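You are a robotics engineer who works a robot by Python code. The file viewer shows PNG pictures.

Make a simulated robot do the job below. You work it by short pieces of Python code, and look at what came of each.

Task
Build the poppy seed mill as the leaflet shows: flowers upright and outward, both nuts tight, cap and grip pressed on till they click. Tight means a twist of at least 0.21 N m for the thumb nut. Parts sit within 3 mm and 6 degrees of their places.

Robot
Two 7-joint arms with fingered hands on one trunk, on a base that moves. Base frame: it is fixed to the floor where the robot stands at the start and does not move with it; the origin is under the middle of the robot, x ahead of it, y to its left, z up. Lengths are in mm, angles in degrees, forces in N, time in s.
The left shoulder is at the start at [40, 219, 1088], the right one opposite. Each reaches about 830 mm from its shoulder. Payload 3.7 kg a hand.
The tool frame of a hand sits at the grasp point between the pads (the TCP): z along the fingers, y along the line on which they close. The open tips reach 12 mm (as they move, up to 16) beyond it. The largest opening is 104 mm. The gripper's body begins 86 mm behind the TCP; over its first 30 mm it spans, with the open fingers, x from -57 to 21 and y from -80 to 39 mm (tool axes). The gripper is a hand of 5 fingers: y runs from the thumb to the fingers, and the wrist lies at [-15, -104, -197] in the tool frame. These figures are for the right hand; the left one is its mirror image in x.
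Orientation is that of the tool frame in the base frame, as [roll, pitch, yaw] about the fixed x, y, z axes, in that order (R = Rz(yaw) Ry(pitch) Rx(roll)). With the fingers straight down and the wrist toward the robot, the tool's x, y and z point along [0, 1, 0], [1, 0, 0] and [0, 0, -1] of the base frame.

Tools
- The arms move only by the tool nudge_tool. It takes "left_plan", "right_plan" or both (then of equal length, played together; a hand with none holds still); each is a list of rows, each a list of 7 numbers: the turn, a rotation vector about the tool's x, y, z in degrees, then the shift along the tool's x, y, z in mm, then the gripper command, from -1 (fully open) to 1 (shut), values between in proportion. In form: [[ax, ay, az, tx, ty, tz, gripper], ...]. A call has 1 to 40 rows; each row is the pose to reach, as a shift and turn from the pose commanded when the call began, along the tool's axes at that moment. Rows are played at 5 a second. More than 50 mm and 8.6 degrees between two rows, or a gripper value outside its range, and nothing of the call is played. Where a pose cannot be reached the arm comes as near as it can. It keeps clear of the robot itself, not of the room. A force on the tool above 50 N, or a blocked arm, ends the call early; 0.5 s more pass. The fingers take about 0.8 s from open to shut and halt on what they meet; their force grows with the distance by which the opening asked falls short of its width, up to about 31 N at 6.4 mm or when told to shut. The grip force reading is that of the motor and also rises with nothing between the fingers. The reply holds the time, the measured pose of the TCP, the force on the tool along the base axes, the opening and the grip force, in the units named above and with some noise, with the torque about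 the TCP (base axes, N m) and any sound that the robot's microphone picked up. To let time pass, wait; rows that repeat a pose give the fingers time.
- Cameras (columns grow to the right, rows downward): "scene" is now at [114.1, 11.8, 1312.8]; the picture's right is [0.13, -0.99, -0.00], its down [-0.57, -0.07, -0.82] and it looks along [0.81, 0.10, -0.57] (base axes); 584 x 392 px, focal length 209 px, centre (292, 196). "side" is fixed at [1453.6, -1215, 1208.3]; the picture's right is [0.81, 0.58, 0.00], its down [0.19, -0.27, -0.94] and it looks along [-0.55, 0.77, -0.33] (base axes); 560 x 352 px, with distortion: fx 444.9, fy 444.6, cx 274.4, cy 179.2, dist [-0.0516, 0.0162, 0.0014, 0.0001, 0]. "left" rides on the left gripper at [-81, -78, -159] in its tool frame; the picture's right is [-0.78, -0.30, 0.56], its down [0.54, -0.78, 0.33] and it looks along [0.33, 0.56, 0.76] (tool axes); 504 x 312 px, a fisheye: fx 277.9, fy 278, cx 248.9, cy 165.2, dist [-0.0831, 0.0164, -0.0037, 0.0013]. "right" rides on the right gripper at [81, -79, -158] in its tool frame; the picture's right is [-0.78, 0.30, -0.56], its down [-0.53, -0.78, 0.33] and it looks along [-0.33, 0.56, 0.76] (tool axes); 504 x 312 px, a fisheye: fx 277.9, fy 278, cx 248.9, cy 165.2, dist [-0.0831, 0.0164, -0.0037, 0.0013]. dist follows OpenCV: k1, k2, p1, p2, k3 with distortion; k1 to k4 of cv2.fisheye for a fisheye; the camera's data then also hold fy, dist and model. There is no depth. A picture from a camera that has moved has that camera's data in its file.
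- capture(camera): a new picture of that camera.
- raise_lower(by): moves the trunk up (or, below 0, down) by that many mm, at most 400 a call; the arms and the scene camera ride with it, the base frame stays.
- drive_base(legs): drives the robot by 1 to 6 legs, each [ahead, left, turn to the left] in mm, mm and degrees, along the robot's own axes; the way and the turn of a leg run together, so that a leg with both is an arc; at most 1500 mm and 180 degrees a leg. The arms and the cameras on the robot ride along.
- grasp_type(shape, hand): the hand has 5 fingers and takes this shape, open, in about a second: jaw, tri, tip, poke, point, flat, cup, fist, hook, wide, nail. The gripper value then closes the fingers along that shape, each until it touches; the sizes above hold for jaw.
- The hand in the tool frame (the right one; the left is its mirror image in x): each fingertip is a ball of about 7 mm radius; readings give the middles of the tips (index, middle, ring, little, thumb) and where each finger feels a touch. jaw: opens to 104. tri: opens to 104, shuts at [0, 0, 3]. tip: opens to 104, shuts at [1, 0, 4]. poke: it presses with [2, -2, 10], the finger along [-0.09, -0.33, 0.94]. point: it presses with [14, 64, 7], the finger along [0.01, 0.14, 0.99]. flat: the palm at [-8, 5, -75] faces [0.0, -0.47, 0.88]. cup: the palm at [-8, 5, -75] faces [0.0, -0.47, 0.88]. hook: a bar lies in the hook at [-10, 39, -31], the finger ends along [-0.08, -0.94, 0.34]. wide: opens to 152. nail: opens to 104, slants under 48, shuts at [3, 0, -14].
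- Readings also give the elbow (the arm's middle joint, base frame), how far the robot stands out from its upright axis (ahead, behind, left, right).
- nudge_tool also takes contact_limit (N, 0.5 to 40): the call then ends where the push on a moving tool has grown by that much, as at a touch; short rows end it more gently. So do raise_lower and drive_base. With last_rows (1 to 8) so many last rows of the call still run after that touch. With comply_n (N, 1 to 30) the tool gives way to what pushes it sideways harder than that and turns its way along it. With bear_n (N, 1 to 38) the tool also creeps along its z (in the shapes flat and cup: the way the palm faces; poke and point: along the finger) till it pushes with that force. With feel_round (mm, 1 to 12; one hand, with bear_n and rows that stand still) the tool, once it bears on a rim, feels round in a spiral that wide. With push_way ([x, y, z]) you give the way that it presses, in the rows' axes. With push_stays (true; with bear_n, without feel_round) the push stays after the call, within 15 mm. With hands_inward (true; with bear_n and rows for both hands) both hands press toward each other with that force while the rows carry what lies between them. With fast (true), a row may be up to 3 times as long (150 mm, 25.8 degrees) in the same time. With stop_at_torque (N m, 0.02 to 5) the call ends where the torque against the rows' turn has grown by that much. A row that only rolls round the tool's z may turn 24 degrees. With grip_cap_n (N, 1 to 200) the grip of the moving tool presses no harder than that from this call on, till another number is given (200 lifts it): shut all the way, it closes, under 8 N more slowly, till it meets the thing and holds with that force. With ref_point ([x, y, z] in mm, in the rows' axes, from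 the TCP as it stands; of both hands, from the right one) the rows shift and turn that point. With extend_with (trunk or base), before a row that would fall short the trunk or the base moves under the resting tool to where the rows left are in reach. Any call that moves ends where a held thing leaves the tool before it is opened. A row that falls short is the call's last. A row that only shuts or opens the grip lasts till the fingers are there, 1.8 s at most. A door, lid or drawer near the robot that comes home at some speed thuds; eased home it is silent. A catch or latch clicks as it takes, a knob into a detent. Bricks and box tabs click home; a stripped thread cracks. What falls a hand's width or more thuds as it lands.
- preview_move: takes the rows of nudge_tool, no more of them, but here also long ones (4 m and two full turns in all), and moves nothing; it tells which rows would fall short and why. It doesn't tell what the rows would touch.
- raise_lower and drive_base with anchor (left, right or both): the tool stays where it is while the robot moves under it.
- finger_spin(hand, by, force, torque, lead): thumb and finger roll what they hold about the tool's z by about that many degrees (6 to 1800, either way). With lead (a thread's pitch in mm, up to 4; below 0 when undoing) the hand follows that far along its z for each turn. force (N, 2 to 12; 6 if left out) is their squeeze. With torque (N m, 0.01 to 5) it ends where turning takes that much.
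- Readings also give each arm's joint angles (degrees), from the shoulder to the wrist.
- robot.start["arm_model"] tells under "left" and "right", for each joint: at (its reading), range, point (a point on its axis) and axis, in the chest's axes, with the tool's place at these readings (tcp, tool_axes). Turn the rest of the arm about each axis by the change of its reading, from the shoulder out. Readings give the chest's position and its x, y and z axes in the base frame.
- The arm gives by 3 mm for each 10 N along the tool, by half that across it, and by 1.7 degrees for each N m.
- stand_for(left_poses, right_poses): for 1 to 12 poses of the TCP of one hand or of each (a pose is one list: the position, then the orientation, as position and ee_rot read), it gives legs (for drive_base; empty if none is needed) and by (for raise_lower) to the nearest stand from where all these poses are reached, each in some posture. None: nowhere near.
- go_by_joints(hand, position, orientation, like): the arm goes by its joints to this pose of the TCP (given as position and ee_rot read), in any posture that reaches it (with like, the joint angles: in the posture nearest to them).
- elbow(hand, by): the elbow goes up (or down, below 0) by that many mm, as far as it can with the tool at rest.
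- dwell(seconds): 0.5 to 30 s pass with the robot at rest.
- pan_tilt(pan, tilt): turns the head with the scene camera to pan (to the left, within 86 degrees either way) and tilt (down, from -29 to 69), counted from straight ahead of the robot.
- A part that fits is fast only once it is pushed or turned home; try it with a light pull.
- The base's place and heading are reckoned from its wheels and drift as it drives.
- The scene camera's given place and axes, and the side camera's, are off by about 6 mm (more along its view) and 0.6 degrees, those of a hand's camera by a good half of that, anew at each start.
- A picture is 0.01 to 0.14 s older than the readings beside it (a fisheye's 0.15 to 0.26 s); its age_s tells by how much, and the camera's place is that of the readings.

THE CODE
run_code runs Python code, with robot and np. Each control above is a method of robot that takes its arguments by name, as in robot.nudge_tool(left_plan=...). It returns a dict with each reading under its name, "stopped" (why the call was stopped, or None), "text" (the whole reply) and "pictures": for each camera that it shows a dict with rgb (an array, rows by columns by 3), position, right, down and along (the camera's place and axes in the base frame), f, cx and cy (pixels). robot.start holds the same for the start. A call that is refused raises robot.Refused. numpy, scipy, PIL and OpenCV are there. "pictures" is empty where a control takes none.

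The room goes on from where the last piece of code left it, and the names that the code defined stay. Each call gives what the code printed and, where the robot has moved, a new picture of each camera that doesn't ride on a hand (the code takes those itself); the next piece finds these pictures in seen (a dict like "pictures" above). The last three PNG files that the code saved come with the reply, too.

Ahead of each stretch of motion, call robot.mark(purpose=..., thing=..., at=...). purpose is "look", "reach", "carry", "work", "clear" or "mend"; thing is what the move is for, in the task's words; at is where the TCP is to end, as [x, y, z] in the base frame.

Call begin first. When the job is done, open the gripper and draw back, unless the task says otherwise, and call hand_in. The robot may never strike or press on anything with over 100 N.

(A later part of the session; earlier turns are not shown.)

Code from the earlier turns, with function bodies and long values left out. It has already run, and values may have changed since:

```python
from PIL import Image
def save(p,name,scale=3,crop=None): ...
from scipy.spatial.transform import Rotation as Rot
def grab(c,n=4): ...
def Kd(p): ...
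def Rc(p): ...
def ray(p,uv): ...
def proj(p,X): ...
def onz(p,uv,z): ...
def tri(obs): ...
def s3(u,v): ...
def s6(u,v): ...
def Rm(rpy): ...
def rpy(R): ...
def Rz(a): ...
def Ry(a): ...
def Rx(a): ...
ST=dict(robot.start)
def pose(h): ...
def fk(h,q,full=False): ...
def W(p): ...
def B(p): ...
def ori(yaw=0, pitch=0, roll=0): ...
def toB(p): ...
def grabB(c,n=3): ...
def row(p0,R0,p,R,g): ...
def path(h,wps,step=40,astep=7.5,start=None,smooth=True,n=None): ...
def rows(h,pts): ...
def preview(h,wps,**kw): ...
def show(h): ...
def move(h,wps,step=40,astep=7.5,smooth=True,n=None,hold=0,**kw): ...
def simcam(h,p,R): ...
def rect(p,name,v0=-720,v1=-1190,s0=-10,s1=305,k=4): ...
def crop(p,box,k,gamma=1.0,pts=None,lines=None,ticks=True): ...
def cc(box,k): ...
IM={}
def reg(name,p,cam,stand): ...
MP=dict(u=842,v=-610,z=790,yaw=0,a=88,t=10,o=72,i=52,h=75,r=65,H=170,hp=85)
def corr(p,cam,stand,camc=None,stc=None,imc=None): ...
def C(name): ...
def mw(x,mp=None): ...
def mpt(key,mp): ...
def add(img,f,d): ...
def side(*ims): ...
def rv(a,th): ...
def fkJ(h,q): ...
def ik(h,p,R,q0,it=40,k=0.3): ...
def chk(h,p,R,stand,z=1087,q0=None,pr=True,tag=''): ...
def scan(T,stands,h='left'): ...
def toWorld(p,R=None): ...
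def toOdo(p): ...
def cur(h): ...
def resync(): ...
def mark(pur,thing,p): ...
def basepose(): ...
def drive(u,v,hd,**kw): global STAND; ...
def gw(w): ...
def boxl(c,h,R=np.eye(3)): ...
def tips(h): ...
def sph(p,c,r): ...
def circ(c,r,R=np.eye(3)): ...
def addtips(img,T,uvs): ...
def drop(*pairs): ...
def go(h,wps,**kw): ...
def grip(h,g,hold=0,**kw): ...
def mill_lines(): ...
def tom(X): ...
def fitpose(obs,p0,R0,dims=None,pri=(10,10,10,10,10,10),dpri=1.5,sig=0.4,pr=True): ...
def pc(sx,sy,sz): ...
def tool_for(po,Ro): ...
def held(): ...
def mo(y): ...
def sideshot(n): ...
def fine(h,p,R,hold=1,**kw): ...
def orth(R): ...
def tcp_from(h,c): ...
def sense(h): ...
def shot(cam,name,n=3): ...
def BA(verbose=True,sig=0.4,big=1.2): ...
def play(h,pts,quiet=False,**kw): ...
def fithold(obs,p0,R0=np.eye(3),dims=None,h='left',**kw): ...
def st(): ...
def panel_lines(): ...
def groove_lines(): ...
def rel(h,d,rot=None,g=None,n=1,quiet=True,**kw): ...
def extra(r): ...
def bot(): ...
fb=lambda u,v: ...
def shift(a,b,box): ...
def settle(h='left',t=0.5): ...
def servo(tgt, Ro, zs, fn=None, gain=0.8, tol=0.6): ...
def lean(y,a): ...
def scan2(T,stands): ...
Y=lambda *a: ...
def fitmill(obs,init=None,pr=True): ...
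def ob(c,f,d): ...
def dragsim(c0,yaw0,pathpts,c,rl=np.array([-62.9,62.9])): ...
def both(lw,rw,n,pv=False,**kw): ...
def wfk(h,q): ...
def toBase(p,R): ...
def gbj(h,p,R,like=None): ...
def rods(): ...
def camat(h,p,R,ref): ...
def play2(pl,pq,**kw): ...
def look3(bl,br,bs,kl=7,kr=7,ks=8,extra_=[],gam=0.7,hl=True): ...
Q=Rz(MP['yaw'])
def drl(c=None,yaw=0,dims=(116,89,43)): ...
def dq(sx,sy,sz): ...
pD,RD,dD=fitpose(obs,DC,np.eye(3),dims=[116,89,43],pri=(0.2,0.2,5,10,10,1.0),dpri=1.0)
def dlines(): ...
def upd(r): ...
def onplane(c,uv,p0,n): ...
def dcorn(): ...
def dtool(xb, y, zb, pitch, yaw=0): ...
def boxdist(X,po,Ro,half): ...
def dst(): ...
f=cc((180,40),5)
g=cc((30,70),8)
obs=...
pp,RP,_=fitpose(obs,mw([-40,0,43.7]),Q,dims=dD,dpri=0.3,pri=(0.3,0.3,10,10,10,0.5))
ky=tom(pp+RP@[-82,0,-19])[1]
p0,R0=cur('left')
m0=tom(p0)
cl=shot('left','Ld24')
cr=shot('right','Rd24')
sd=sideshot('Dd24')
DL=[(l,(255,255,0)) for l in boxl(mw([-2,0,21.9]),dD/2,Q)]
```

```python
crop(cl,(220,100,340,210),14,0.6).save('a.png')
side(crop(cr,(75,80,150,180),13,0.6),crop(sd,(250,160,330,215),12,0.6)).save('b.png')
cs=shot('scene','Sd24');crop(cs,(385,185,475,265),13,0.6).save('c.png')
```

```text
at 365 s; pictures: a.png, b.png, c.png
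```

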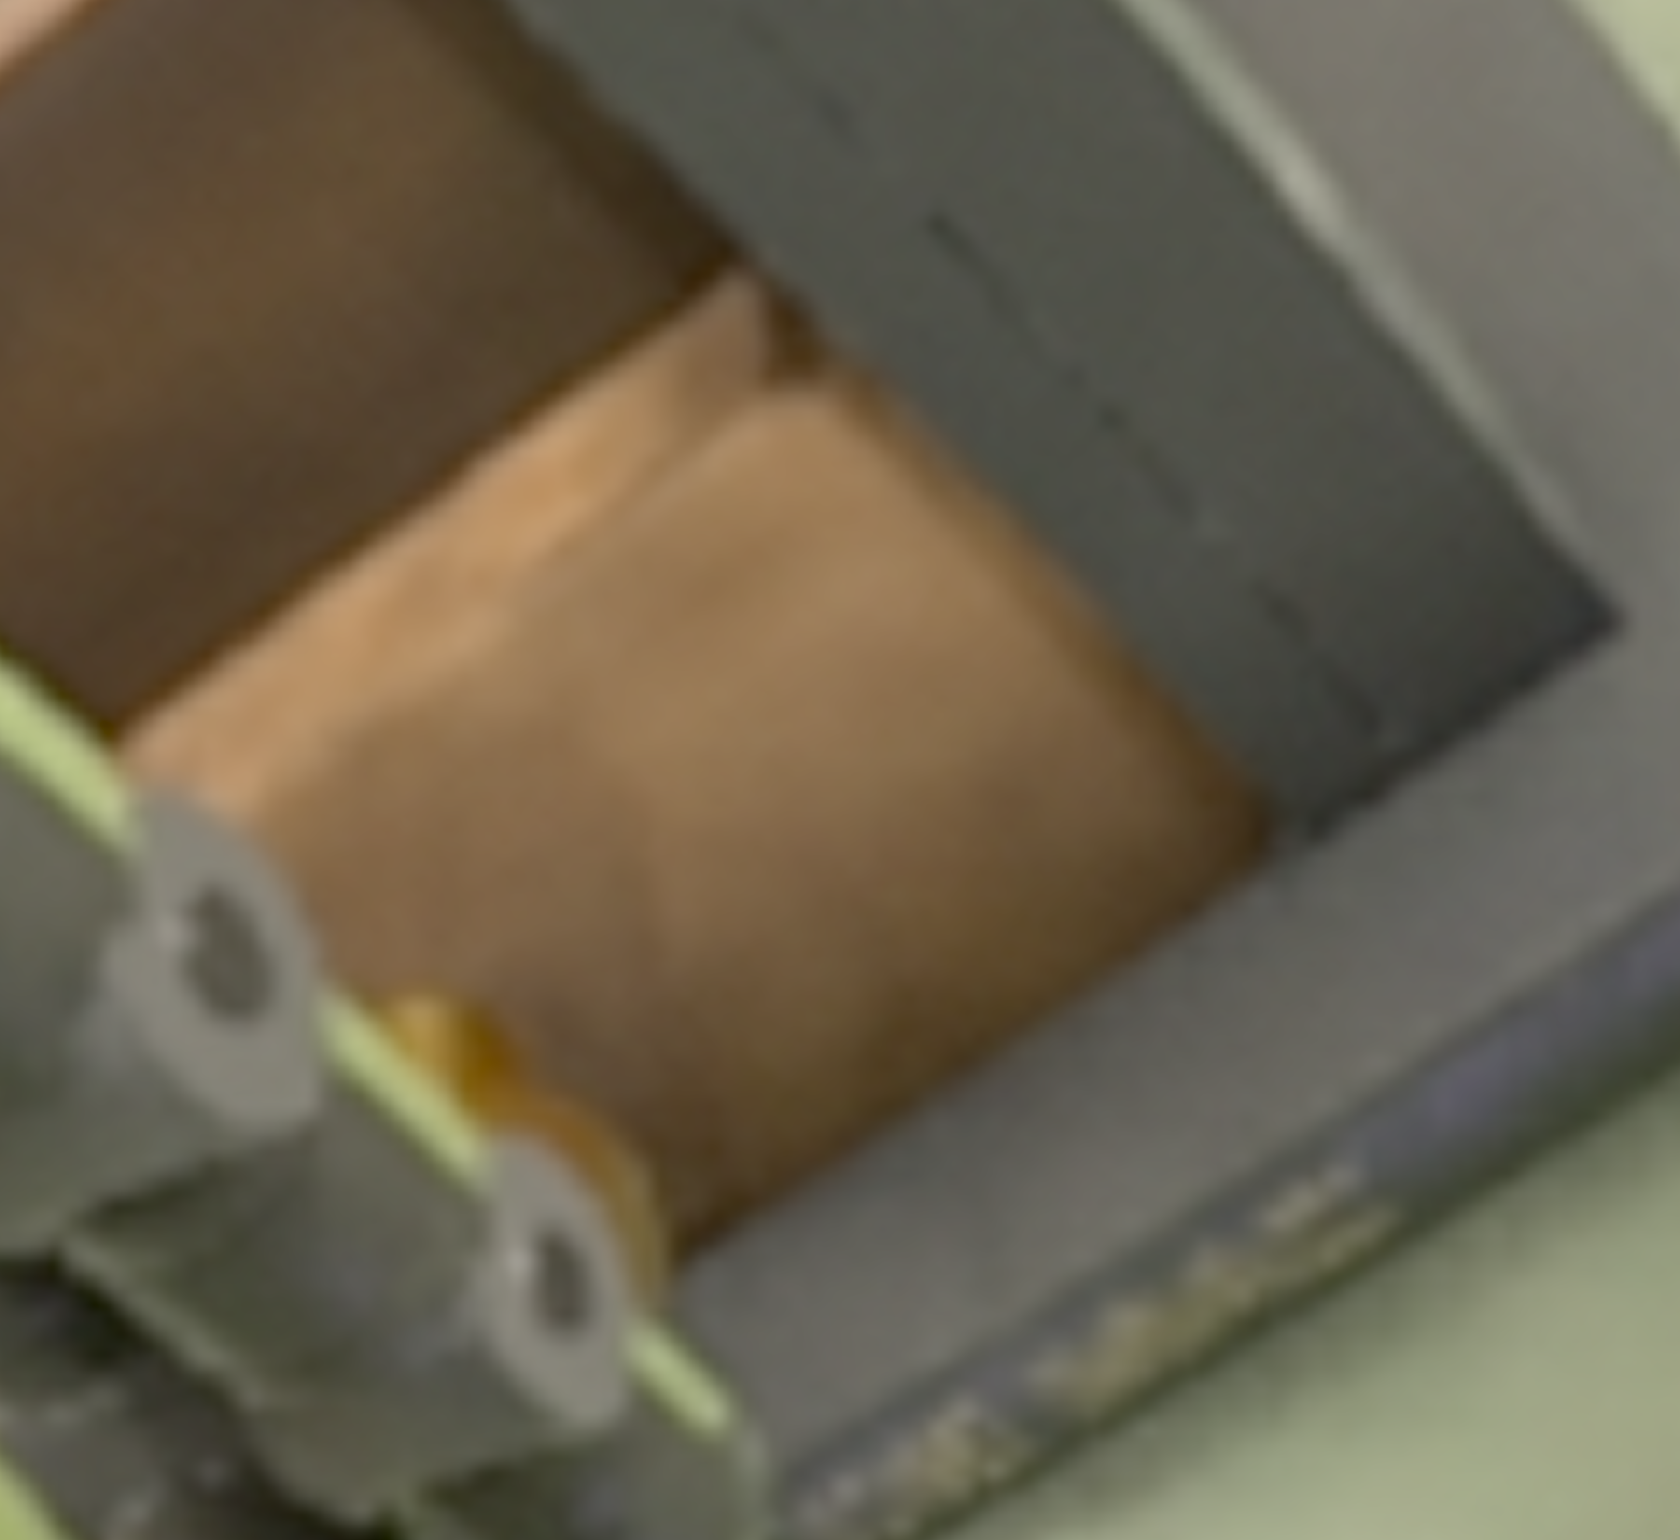

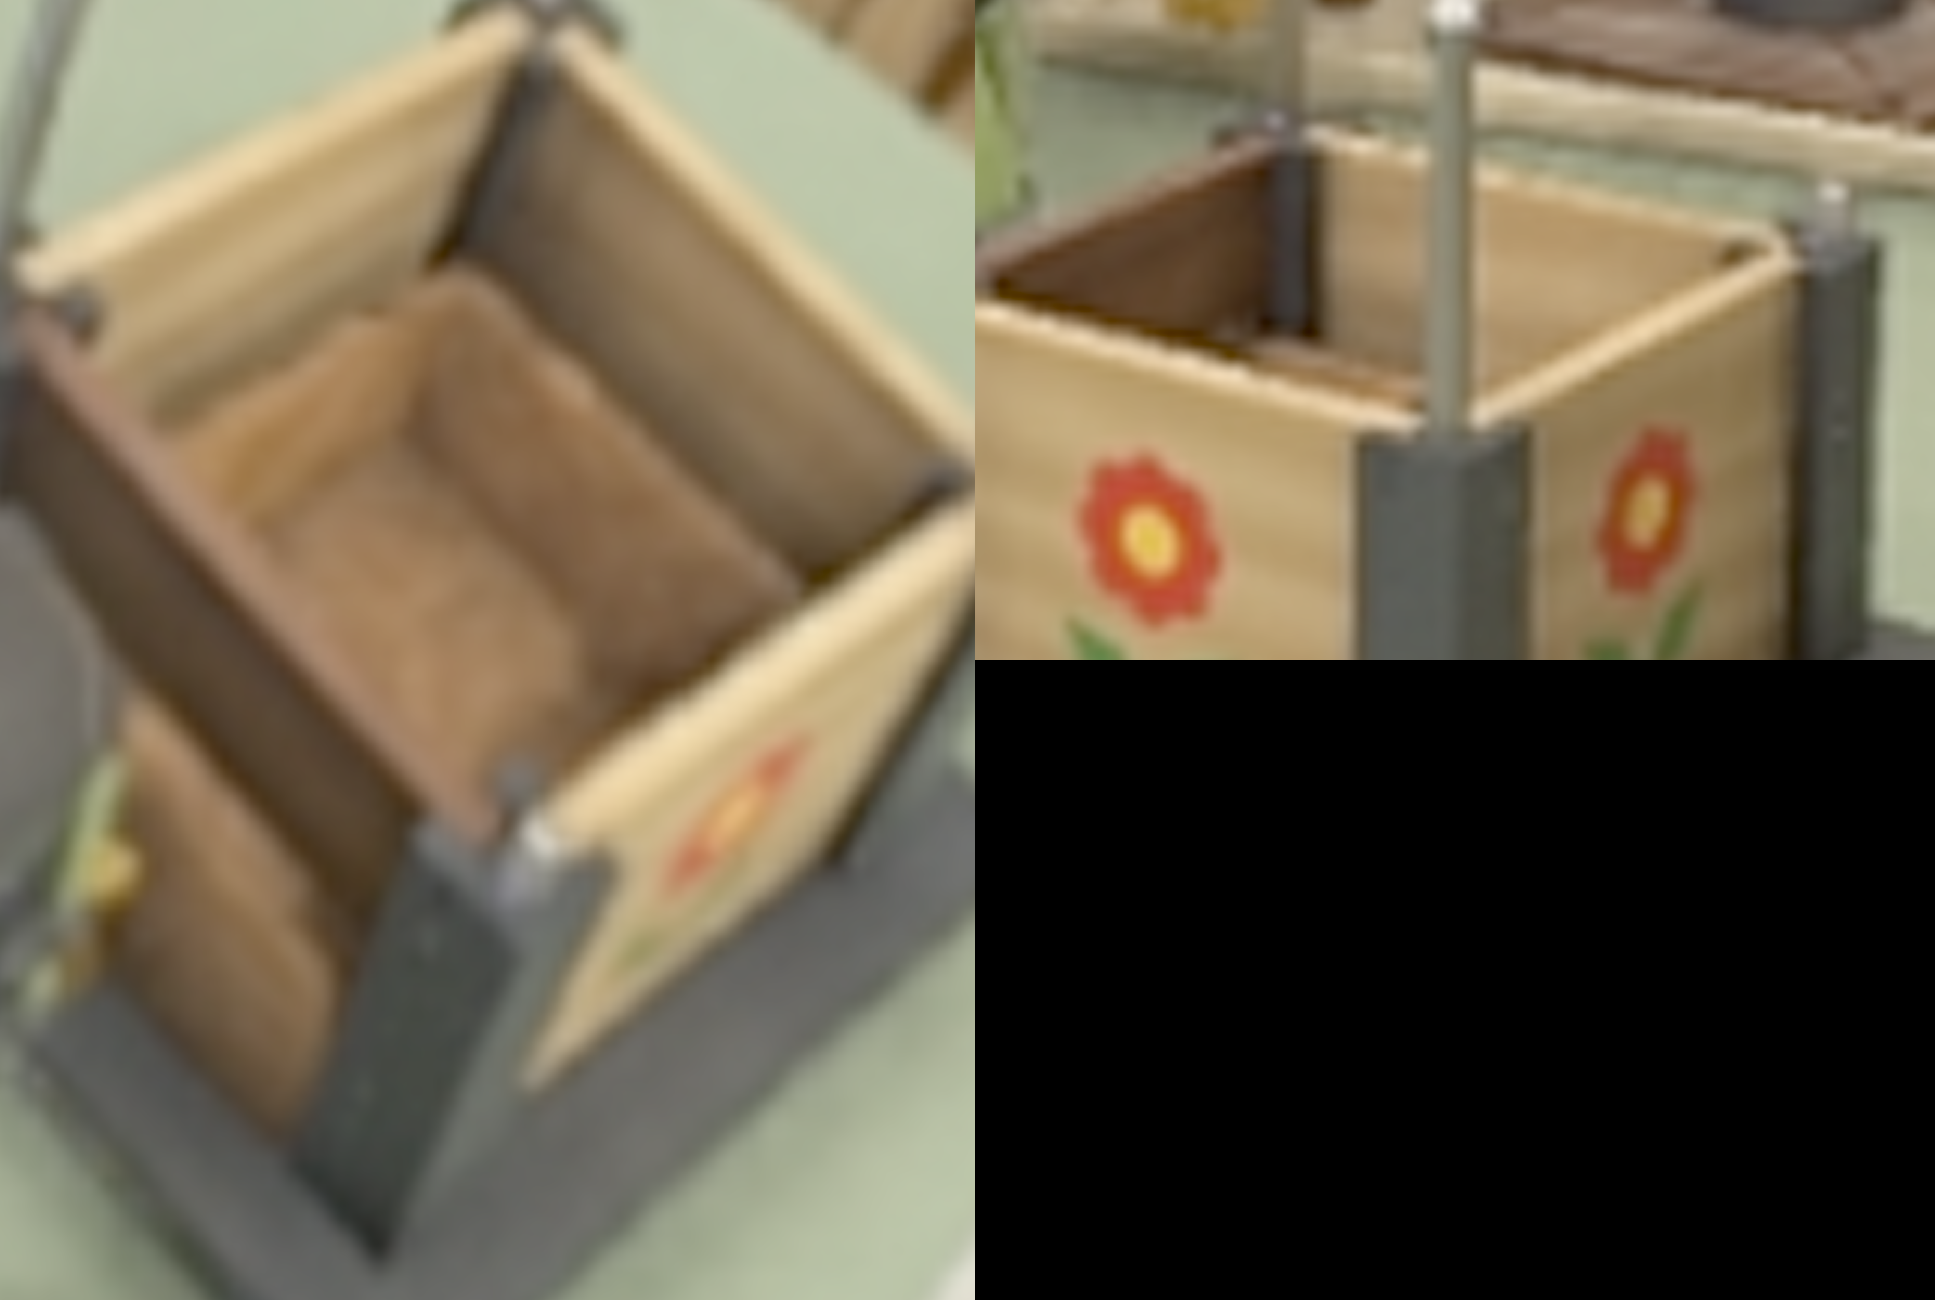

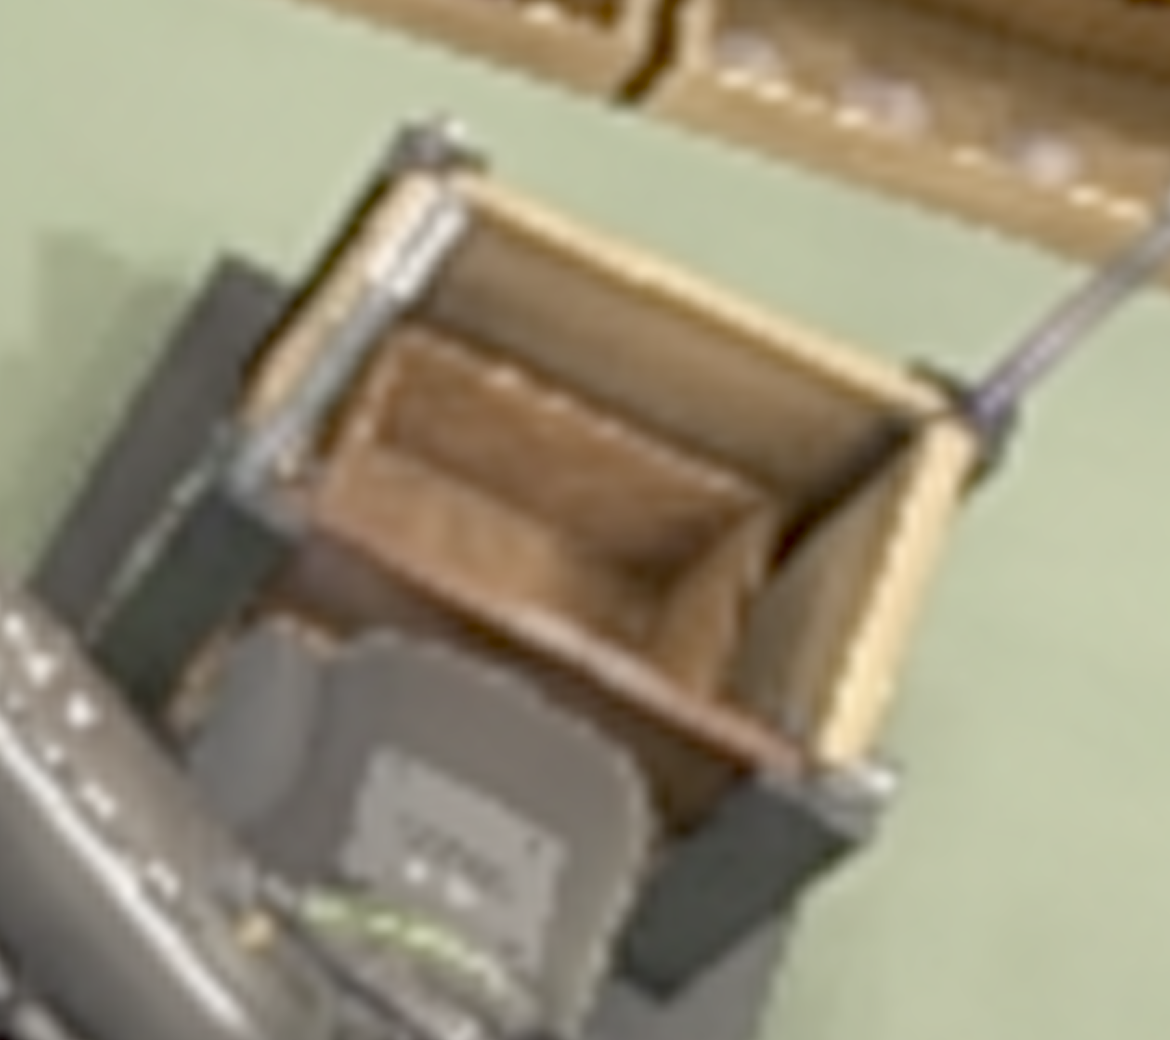

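```python
f=cc((220,100),14);g=cc((75,80),13);hh=cc((385,185),13)
obs=[(cl,dq(-1,-1,0),f(840,392)),(cl,dq(-1,-1,1),f(1281,845)),(cr,dq(1,1,0),g(455,256)),(cs,dq(1,1,0),hh(400,320)),(cs,dq(1,-1,0),hh(787,505)),(cs,dq(-1,1,0),hh(160,725))]
pp,RP,_=fitpose(obs,mw([-10,0,43.7]),Q,dims=dD,dpri=0.1,pri=(0.1,0.1,10,10,10,0.2))
print(tom(pp).round(1),Rot.from_matrix(Q.T@RP).as_euler('xyz',degrees=True).round(1),[tom(pp+RP@np.array(dq(*s)(dD))).round(1) for s in[(1,1,0),(1,-1,0),(-1,1,0),(-1,-1,0)]])
DL=[(l,(255,255,0)) for l in boxl(pp-RP@[0,0,dD[2]/2],dD/2,RP)]
crop(cs,(385,185,475,265),13,0.6,lines=mill_lines()+DL).save('c.png')
side(crop(cr,(75,80,150,180),11,0.6,lines=mill_lines()+DL),crop(cl,(220,100,340,210),9,0.6,lines=mill_lines()+DL)).save('b.png')
print([tom(t).round(1) for t in tips('left')])
```

```text
fit [-0.2 -0.1  1.8 -3.7  0.4  0.2] dims [116.9  90.   43.5] sd [0.1 0.1 0.3 0.5 0.3 0.2 0.1 0.1 0.1] res [ 0.3 -0.2  0.9  1.5 -1.1 -0.1 -1.   0.7 -1.9  0.1  5.8 -6.1]
[-13.7   0.4  43.9] [-0.2 -0.1  1.8] [array([43.2, 47.2, 43.8]), array([ 46.1, -42.7,  44.1]), array([-73.5,  43.4,  43.6]), array([-70.6, -46.5,  43.9])]
[array([-108.8,   -9.5,   22.7]), array([-110.9,    8. ,   23.6]), array([-141.8,   20.2,   85.8]), array([-145.1,   32.9,   91.6]), array([-118.2,   -0.9,   21.9])]
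at 365 s; pictures: c.png, b.png
```

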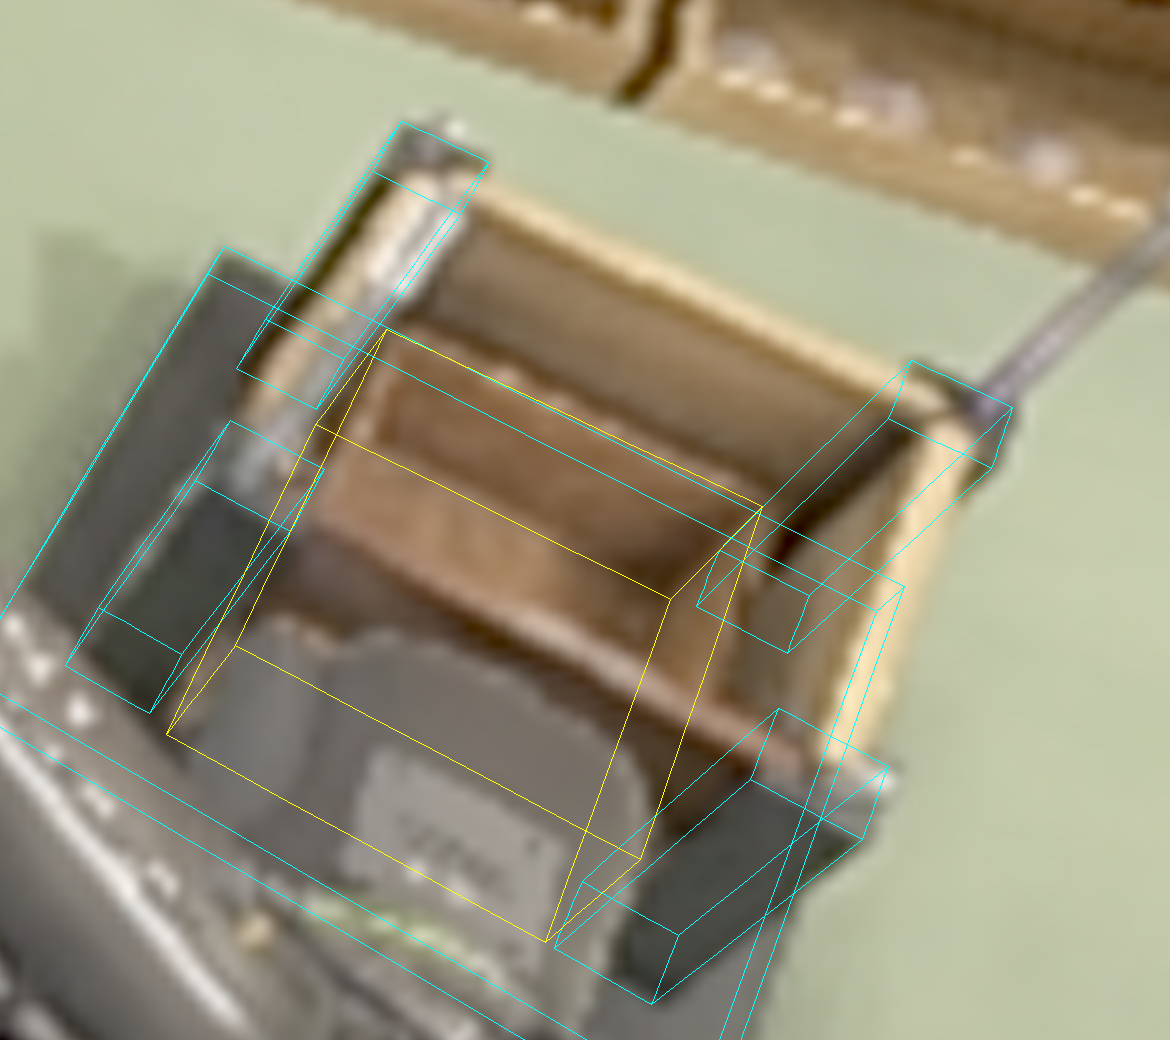

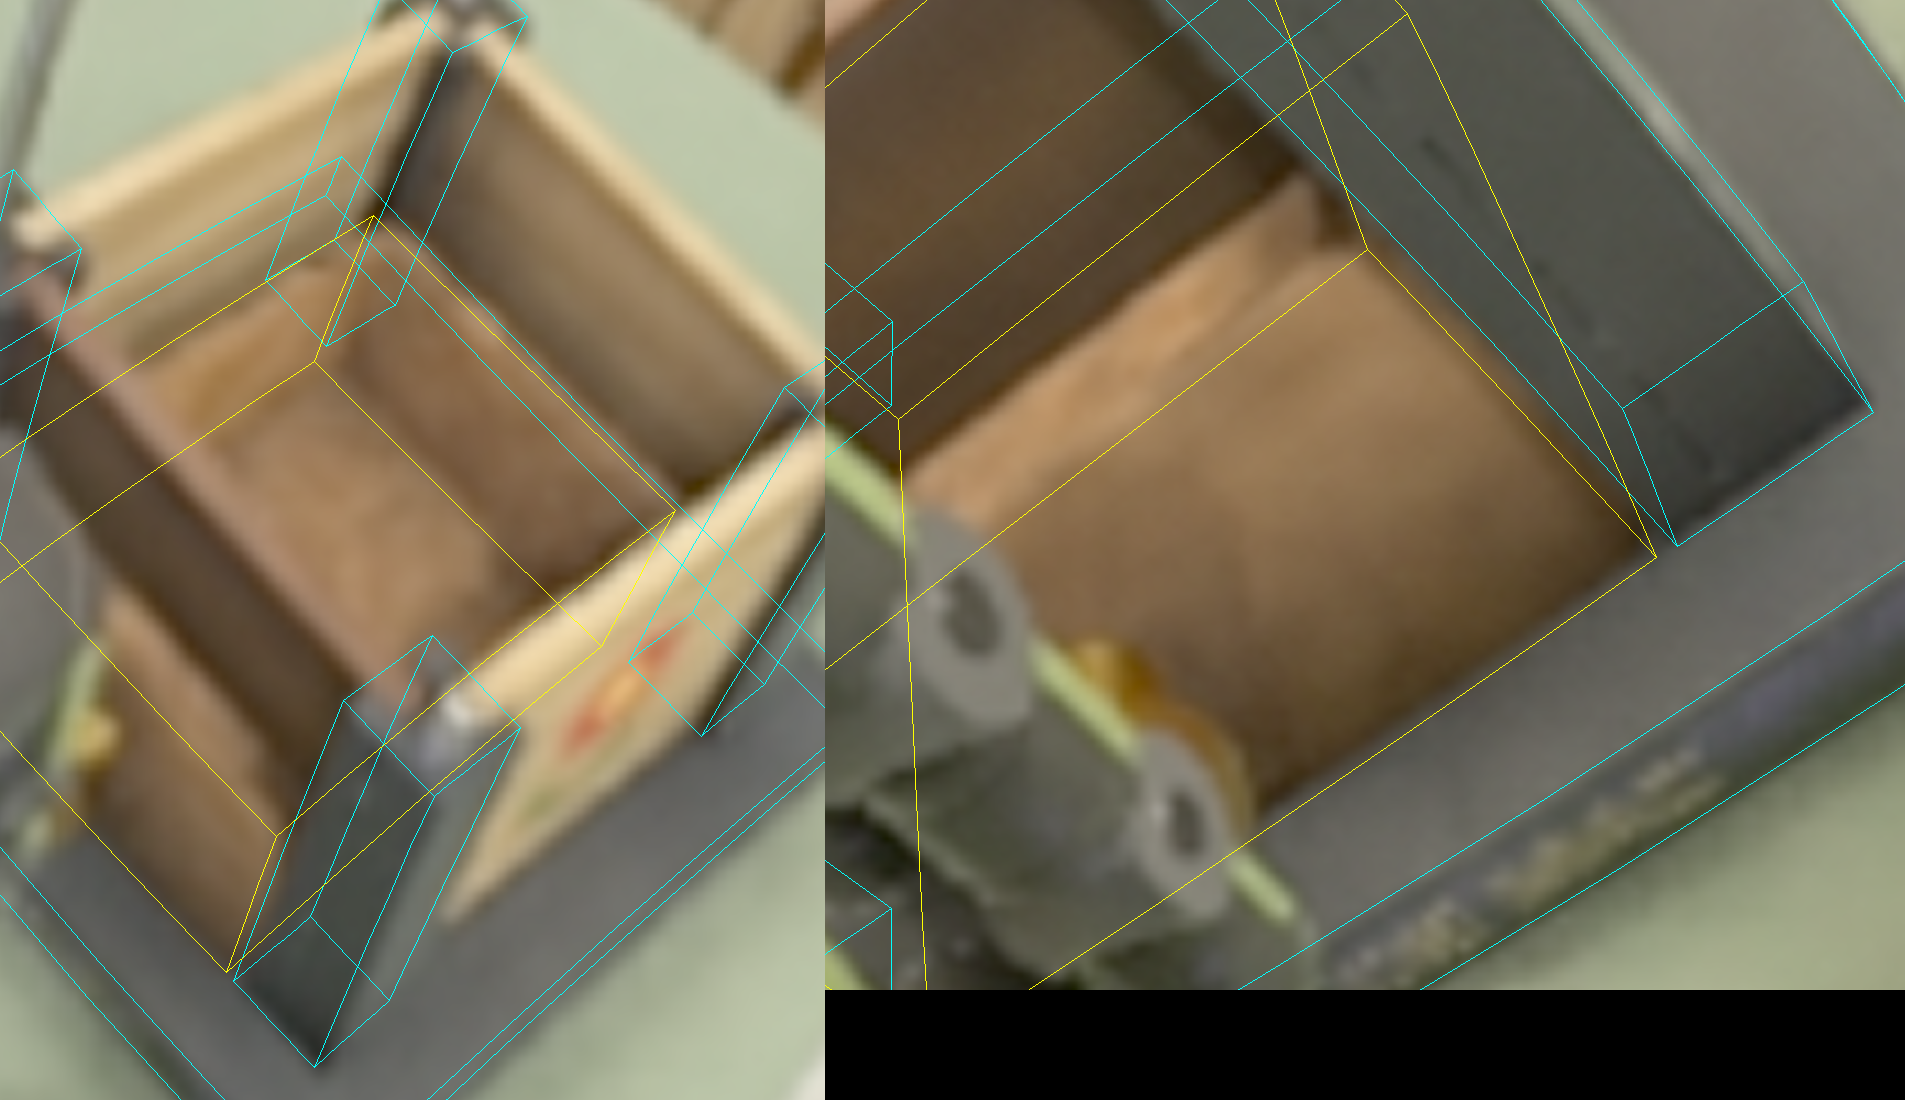

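```python
obs=obs[:5]+[(cs,dq(-1,1,1),hh(160,725))]
pp,RP,_=fitpose(obs,mw([-10,0,43.7]),Q,dims=dD,dpri=0.1,pri=(0.1,0.1,10,10,10,0.2))
print(tom(pp).round(1),Rot.from_matrix(Q.T@RP).as_euler('xyz',degrees=True).round(1),[tom(pp+RP@np.array(dq(*s)(dD))).round(1) for s in[(1,1,0),(1,-1,0),(-1,1,0),(-1,-1,0)]])
for k,uv_ in dict(BLpin=(452,130),FRpin=(878,778)).items(): print(k,tom(onz(cs,hh(*uv_),MP['z']+MP['hp'])).round(1))
print(list(IM.keys()))
```

```text
fit [-0.  -0.1  0.6 -1.1 -0.5 -0. ] dims [116.8  90.   43.5] sd [0.1 0.1 0.3 0.5 0.3 0.2 0.1 0.1 0.1] res [-0.2 -0.8  0.1  0.9  0.6 -0.1 -0.1  0.4 -1.1  0.2  0.7 -0.1]
[-11.1  -0.5  43.7] [-0.  -0.1  0.6] [array([46.8, 45.2, 43.7]), array([ 47.8, -44.8,  43.8]), array([-70. ,  43.9,  43.6]), array([-69. , -46.1,  43.6])]
BLpin [63.1 60.3 95.4]
FRpin [-63.  -66.   95.4]
['S0', 'L0', 'R0', 'D', 'S1', 'L1', 'R1', 'R2', 'R3', 'R4', 'S2', 'L2', 'L3', 'L4', 'L5', 'L6', 'D2', 'L7', 'D3', 'L8', 'L9', 'L9b', 'L10', 'L11', 'D4', 'tmp', 'L12', 'D5', 'L13', 'D6', 'L14', 'L15', 'D7', 'L16', 'D8', 'L17', 'D9', 'L18', 'L19', 'L20', 'D10', 'L21', 'D11', 'L22', 'D12', 'L23', 'L24', 'L25', 'D13', 'L26', 'R5', 'L27', 'D14', 'R6', 'Lk0', 'Rk0', 'Sk0', 'Dk0', 'Lk1', 'Dk1', 'Lk2', 'Dk2', 'Lk3', 'Dk3', 'Rk3', 'Sk3', 'Rk4', 'Rk5', 'Rk6', 'Dk6', 'Dk7', 'Sk7', 'Rk8', 'Dk8', 'Sk8', 'Lk9', 'Rk9', 'Dk9', 'Lk10', 'Rk10', 'Dk10', 'Lk11', 'Rk11', 'Dk11', 'Lk12', 'Rk12', 'Dk12', 'Lk13', 'Rk13', 'Dk13', 'Rk14', 'Ld0', 'Sd0', 'Dd0', 'Rk15', 'Ld1', 'Ld2', 'Dd2', 'Ld3', 'Ld4', 'Ld5', 'Ld6', 'Dd6', 'Ld7', 'Dd7', 'Ld8', 'Ld9', 'Dd9', 'Ld10', 'Ld11', 'Dd11', 'Ld12', 'Ld13', 'Dd13', 'Ld14', 'Ld15', 'Dd15', 'Ld16', 'Rd16', 'Dd16', 'Ld17', 'Rd17', 'Ld18', 'Rd18', 'Ld19', 'Rd19', 'Ld20', 'Rd20', 'Dd20', 'Ld21', 'Rd21', 'Ld22', 'Rd22', 'Dd22', 'Ld23', 'Rd23',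 'Ld24', 'Rd24', 'Dd24', 'Sd24']
at 365 s; pictures: none, as the robot has not moved
```

```python
EL=[([mw([56.4,y,0]) for y in np.linspace(-48,48,9)],(255,0,255)),([mw([48.7,y,0]) for y in np.linspace(-48,48,9)],(255,255,0))]
side(crop(C('Rk15'),(75,80,150,170),12,0.5,lines=EL),crop(C('Sk8'),(395,195,465,260),15,0.5,lines=EL)).save('a.png')
side(crop(C('Rk15'),(75,80,150,170),12,0.5),crop(C('Sk8'),(395,195,465,260),15,0.5)).save('b.png')
ims=[crop(C(n),(0,0,504,312),1.3,0.9) for n in('R0','R1','R2','R3','R4','R5')]
o=Image.new('RGB',(1965,812))
for i,im in enumerate(ims): o.paste(im,(655*(i%3),406*(i//3)))
o.save('c.png')
```

```text
at 365 s; pictures: a.png, b.png, c.png
```

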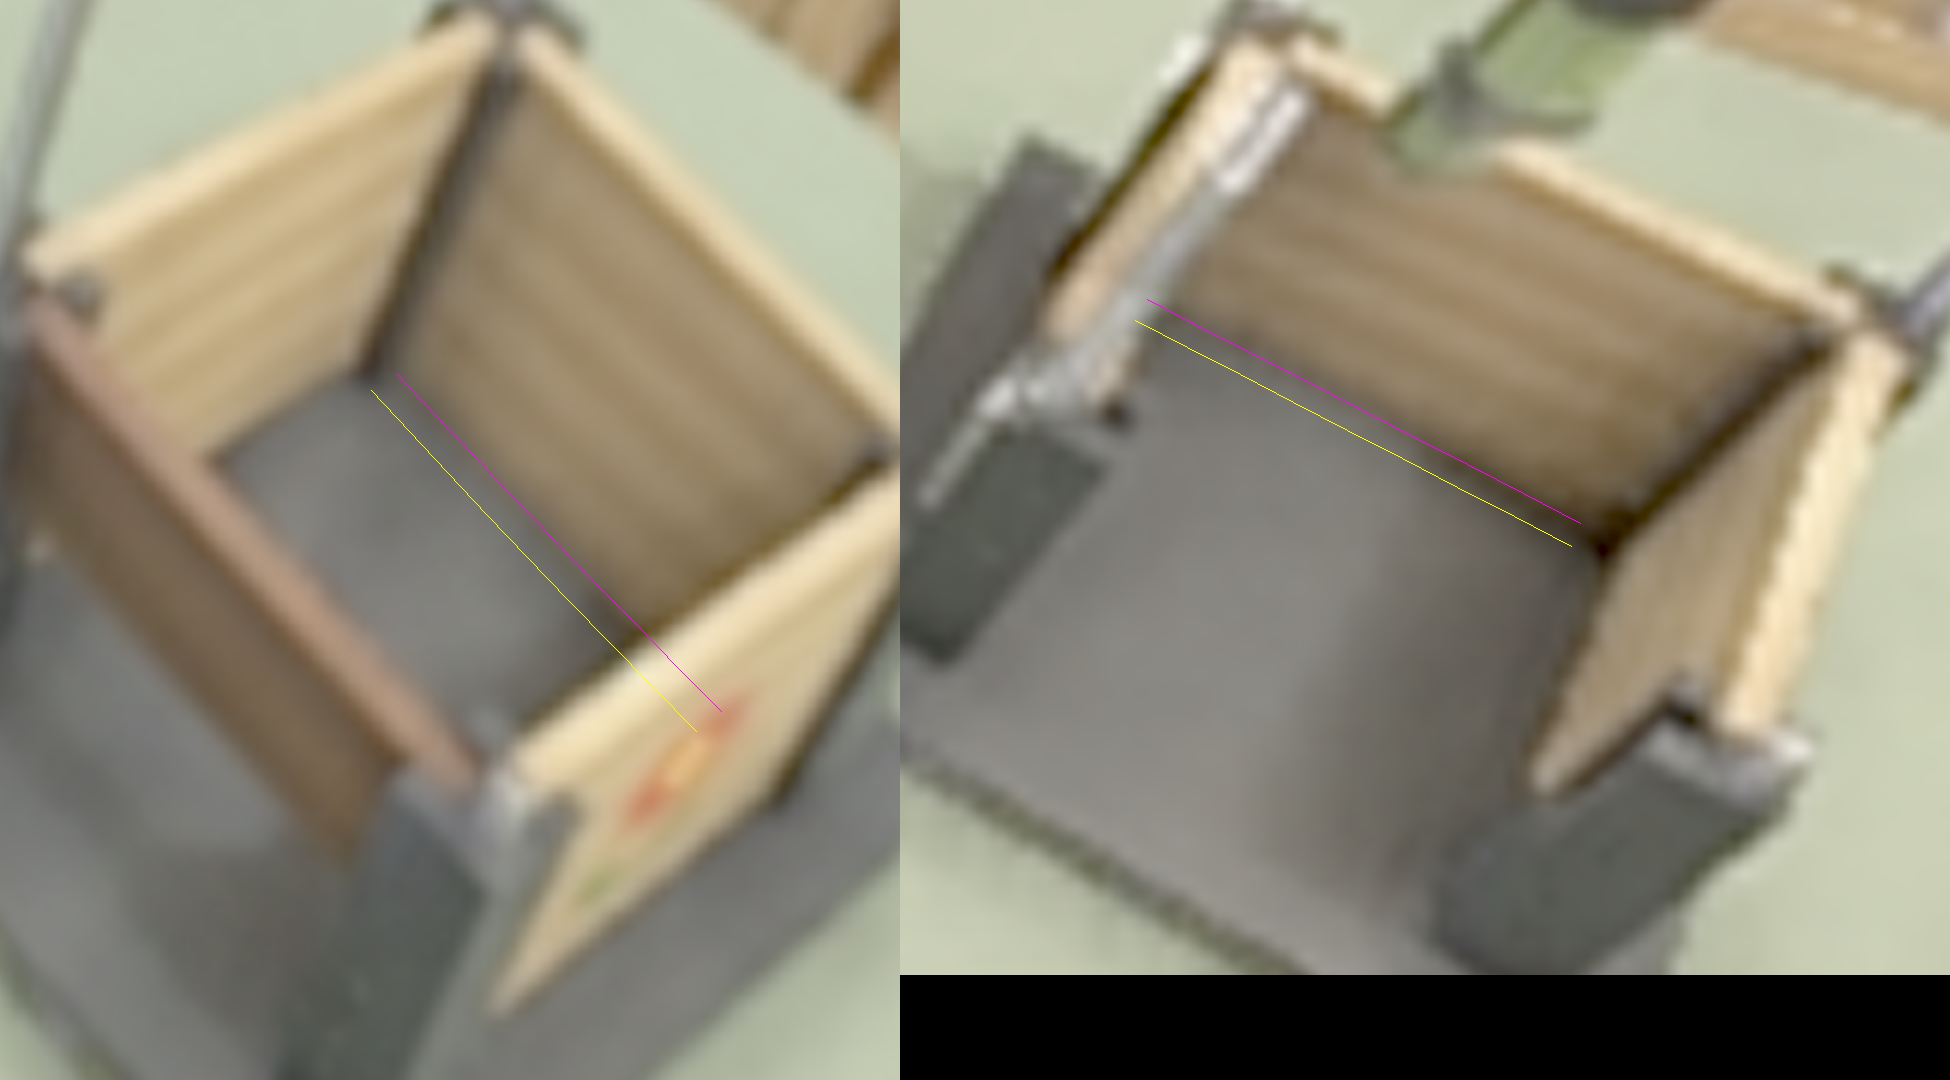

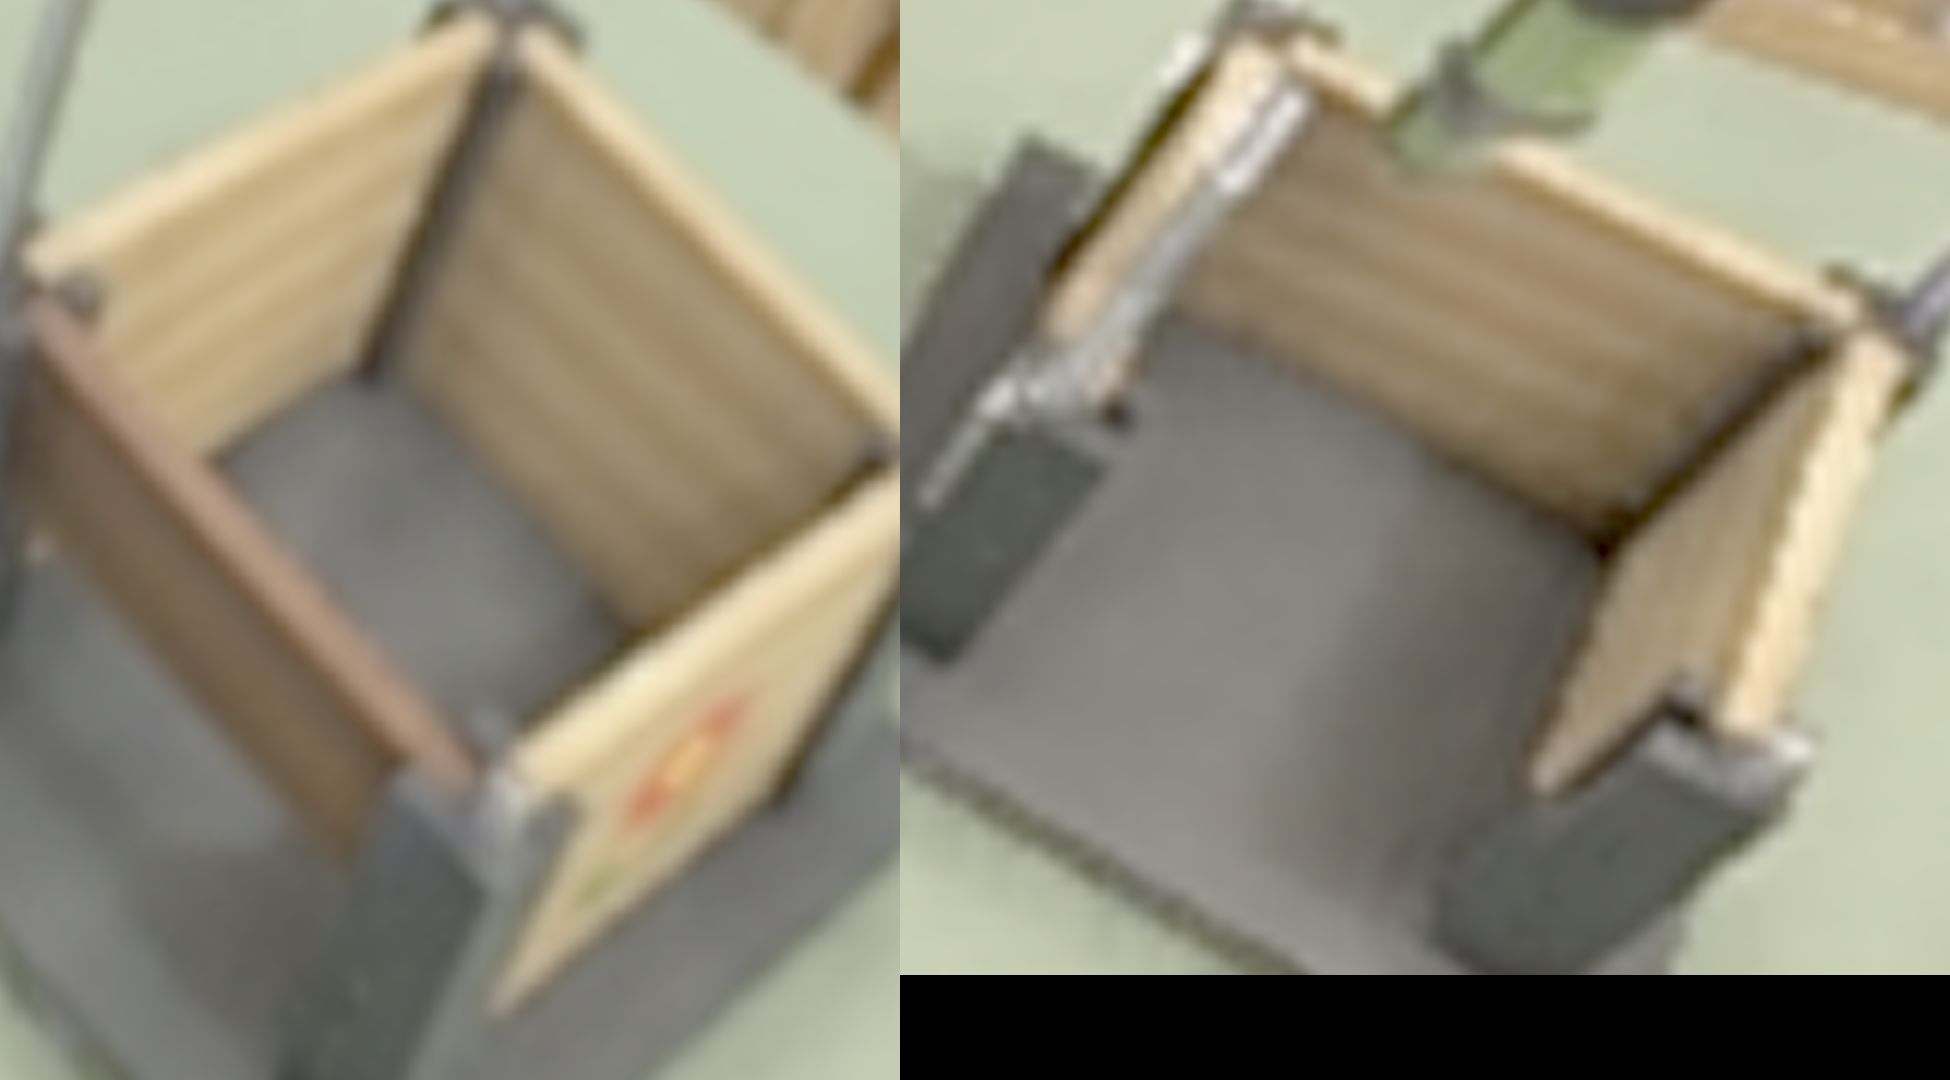

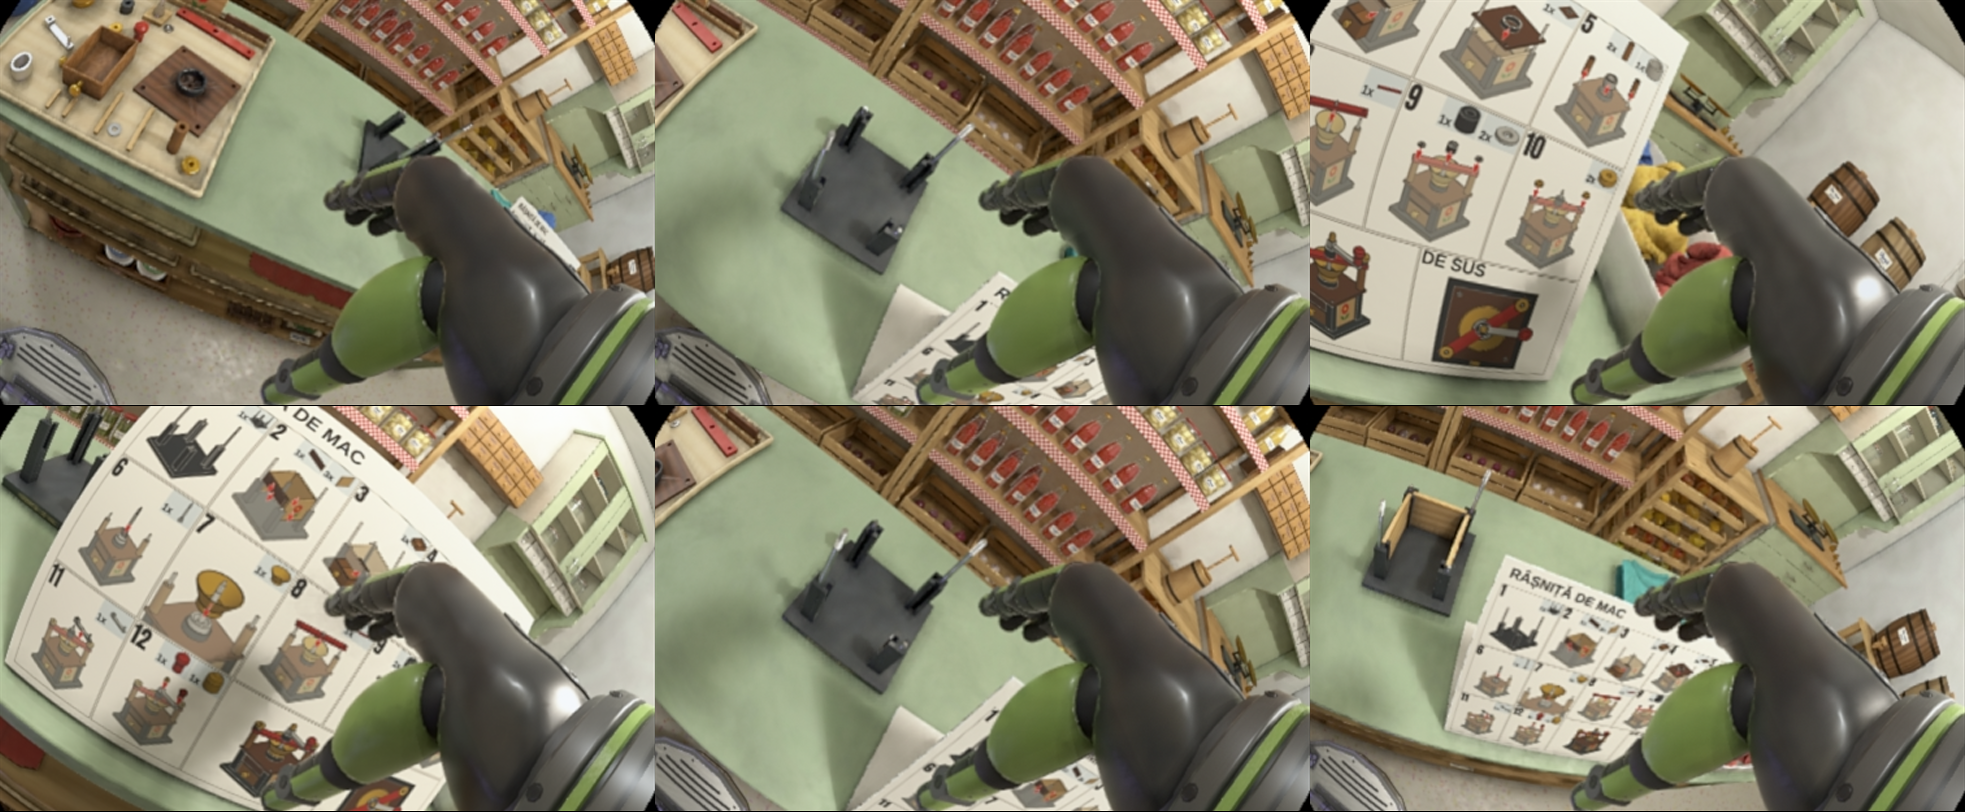

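```python
c=C('R2')
side(crop(c,(85,200,195,295),9,0.7),crop(c,(85,0,175,85),11,0.8)).save('a.png')
side(crop(c,(55,95,145,195),10,0.8),crop(c,(0,170,60,270),10,0.7)).save('b.png')
```

```text
at 365 s; pictures: a.png, b.png
```

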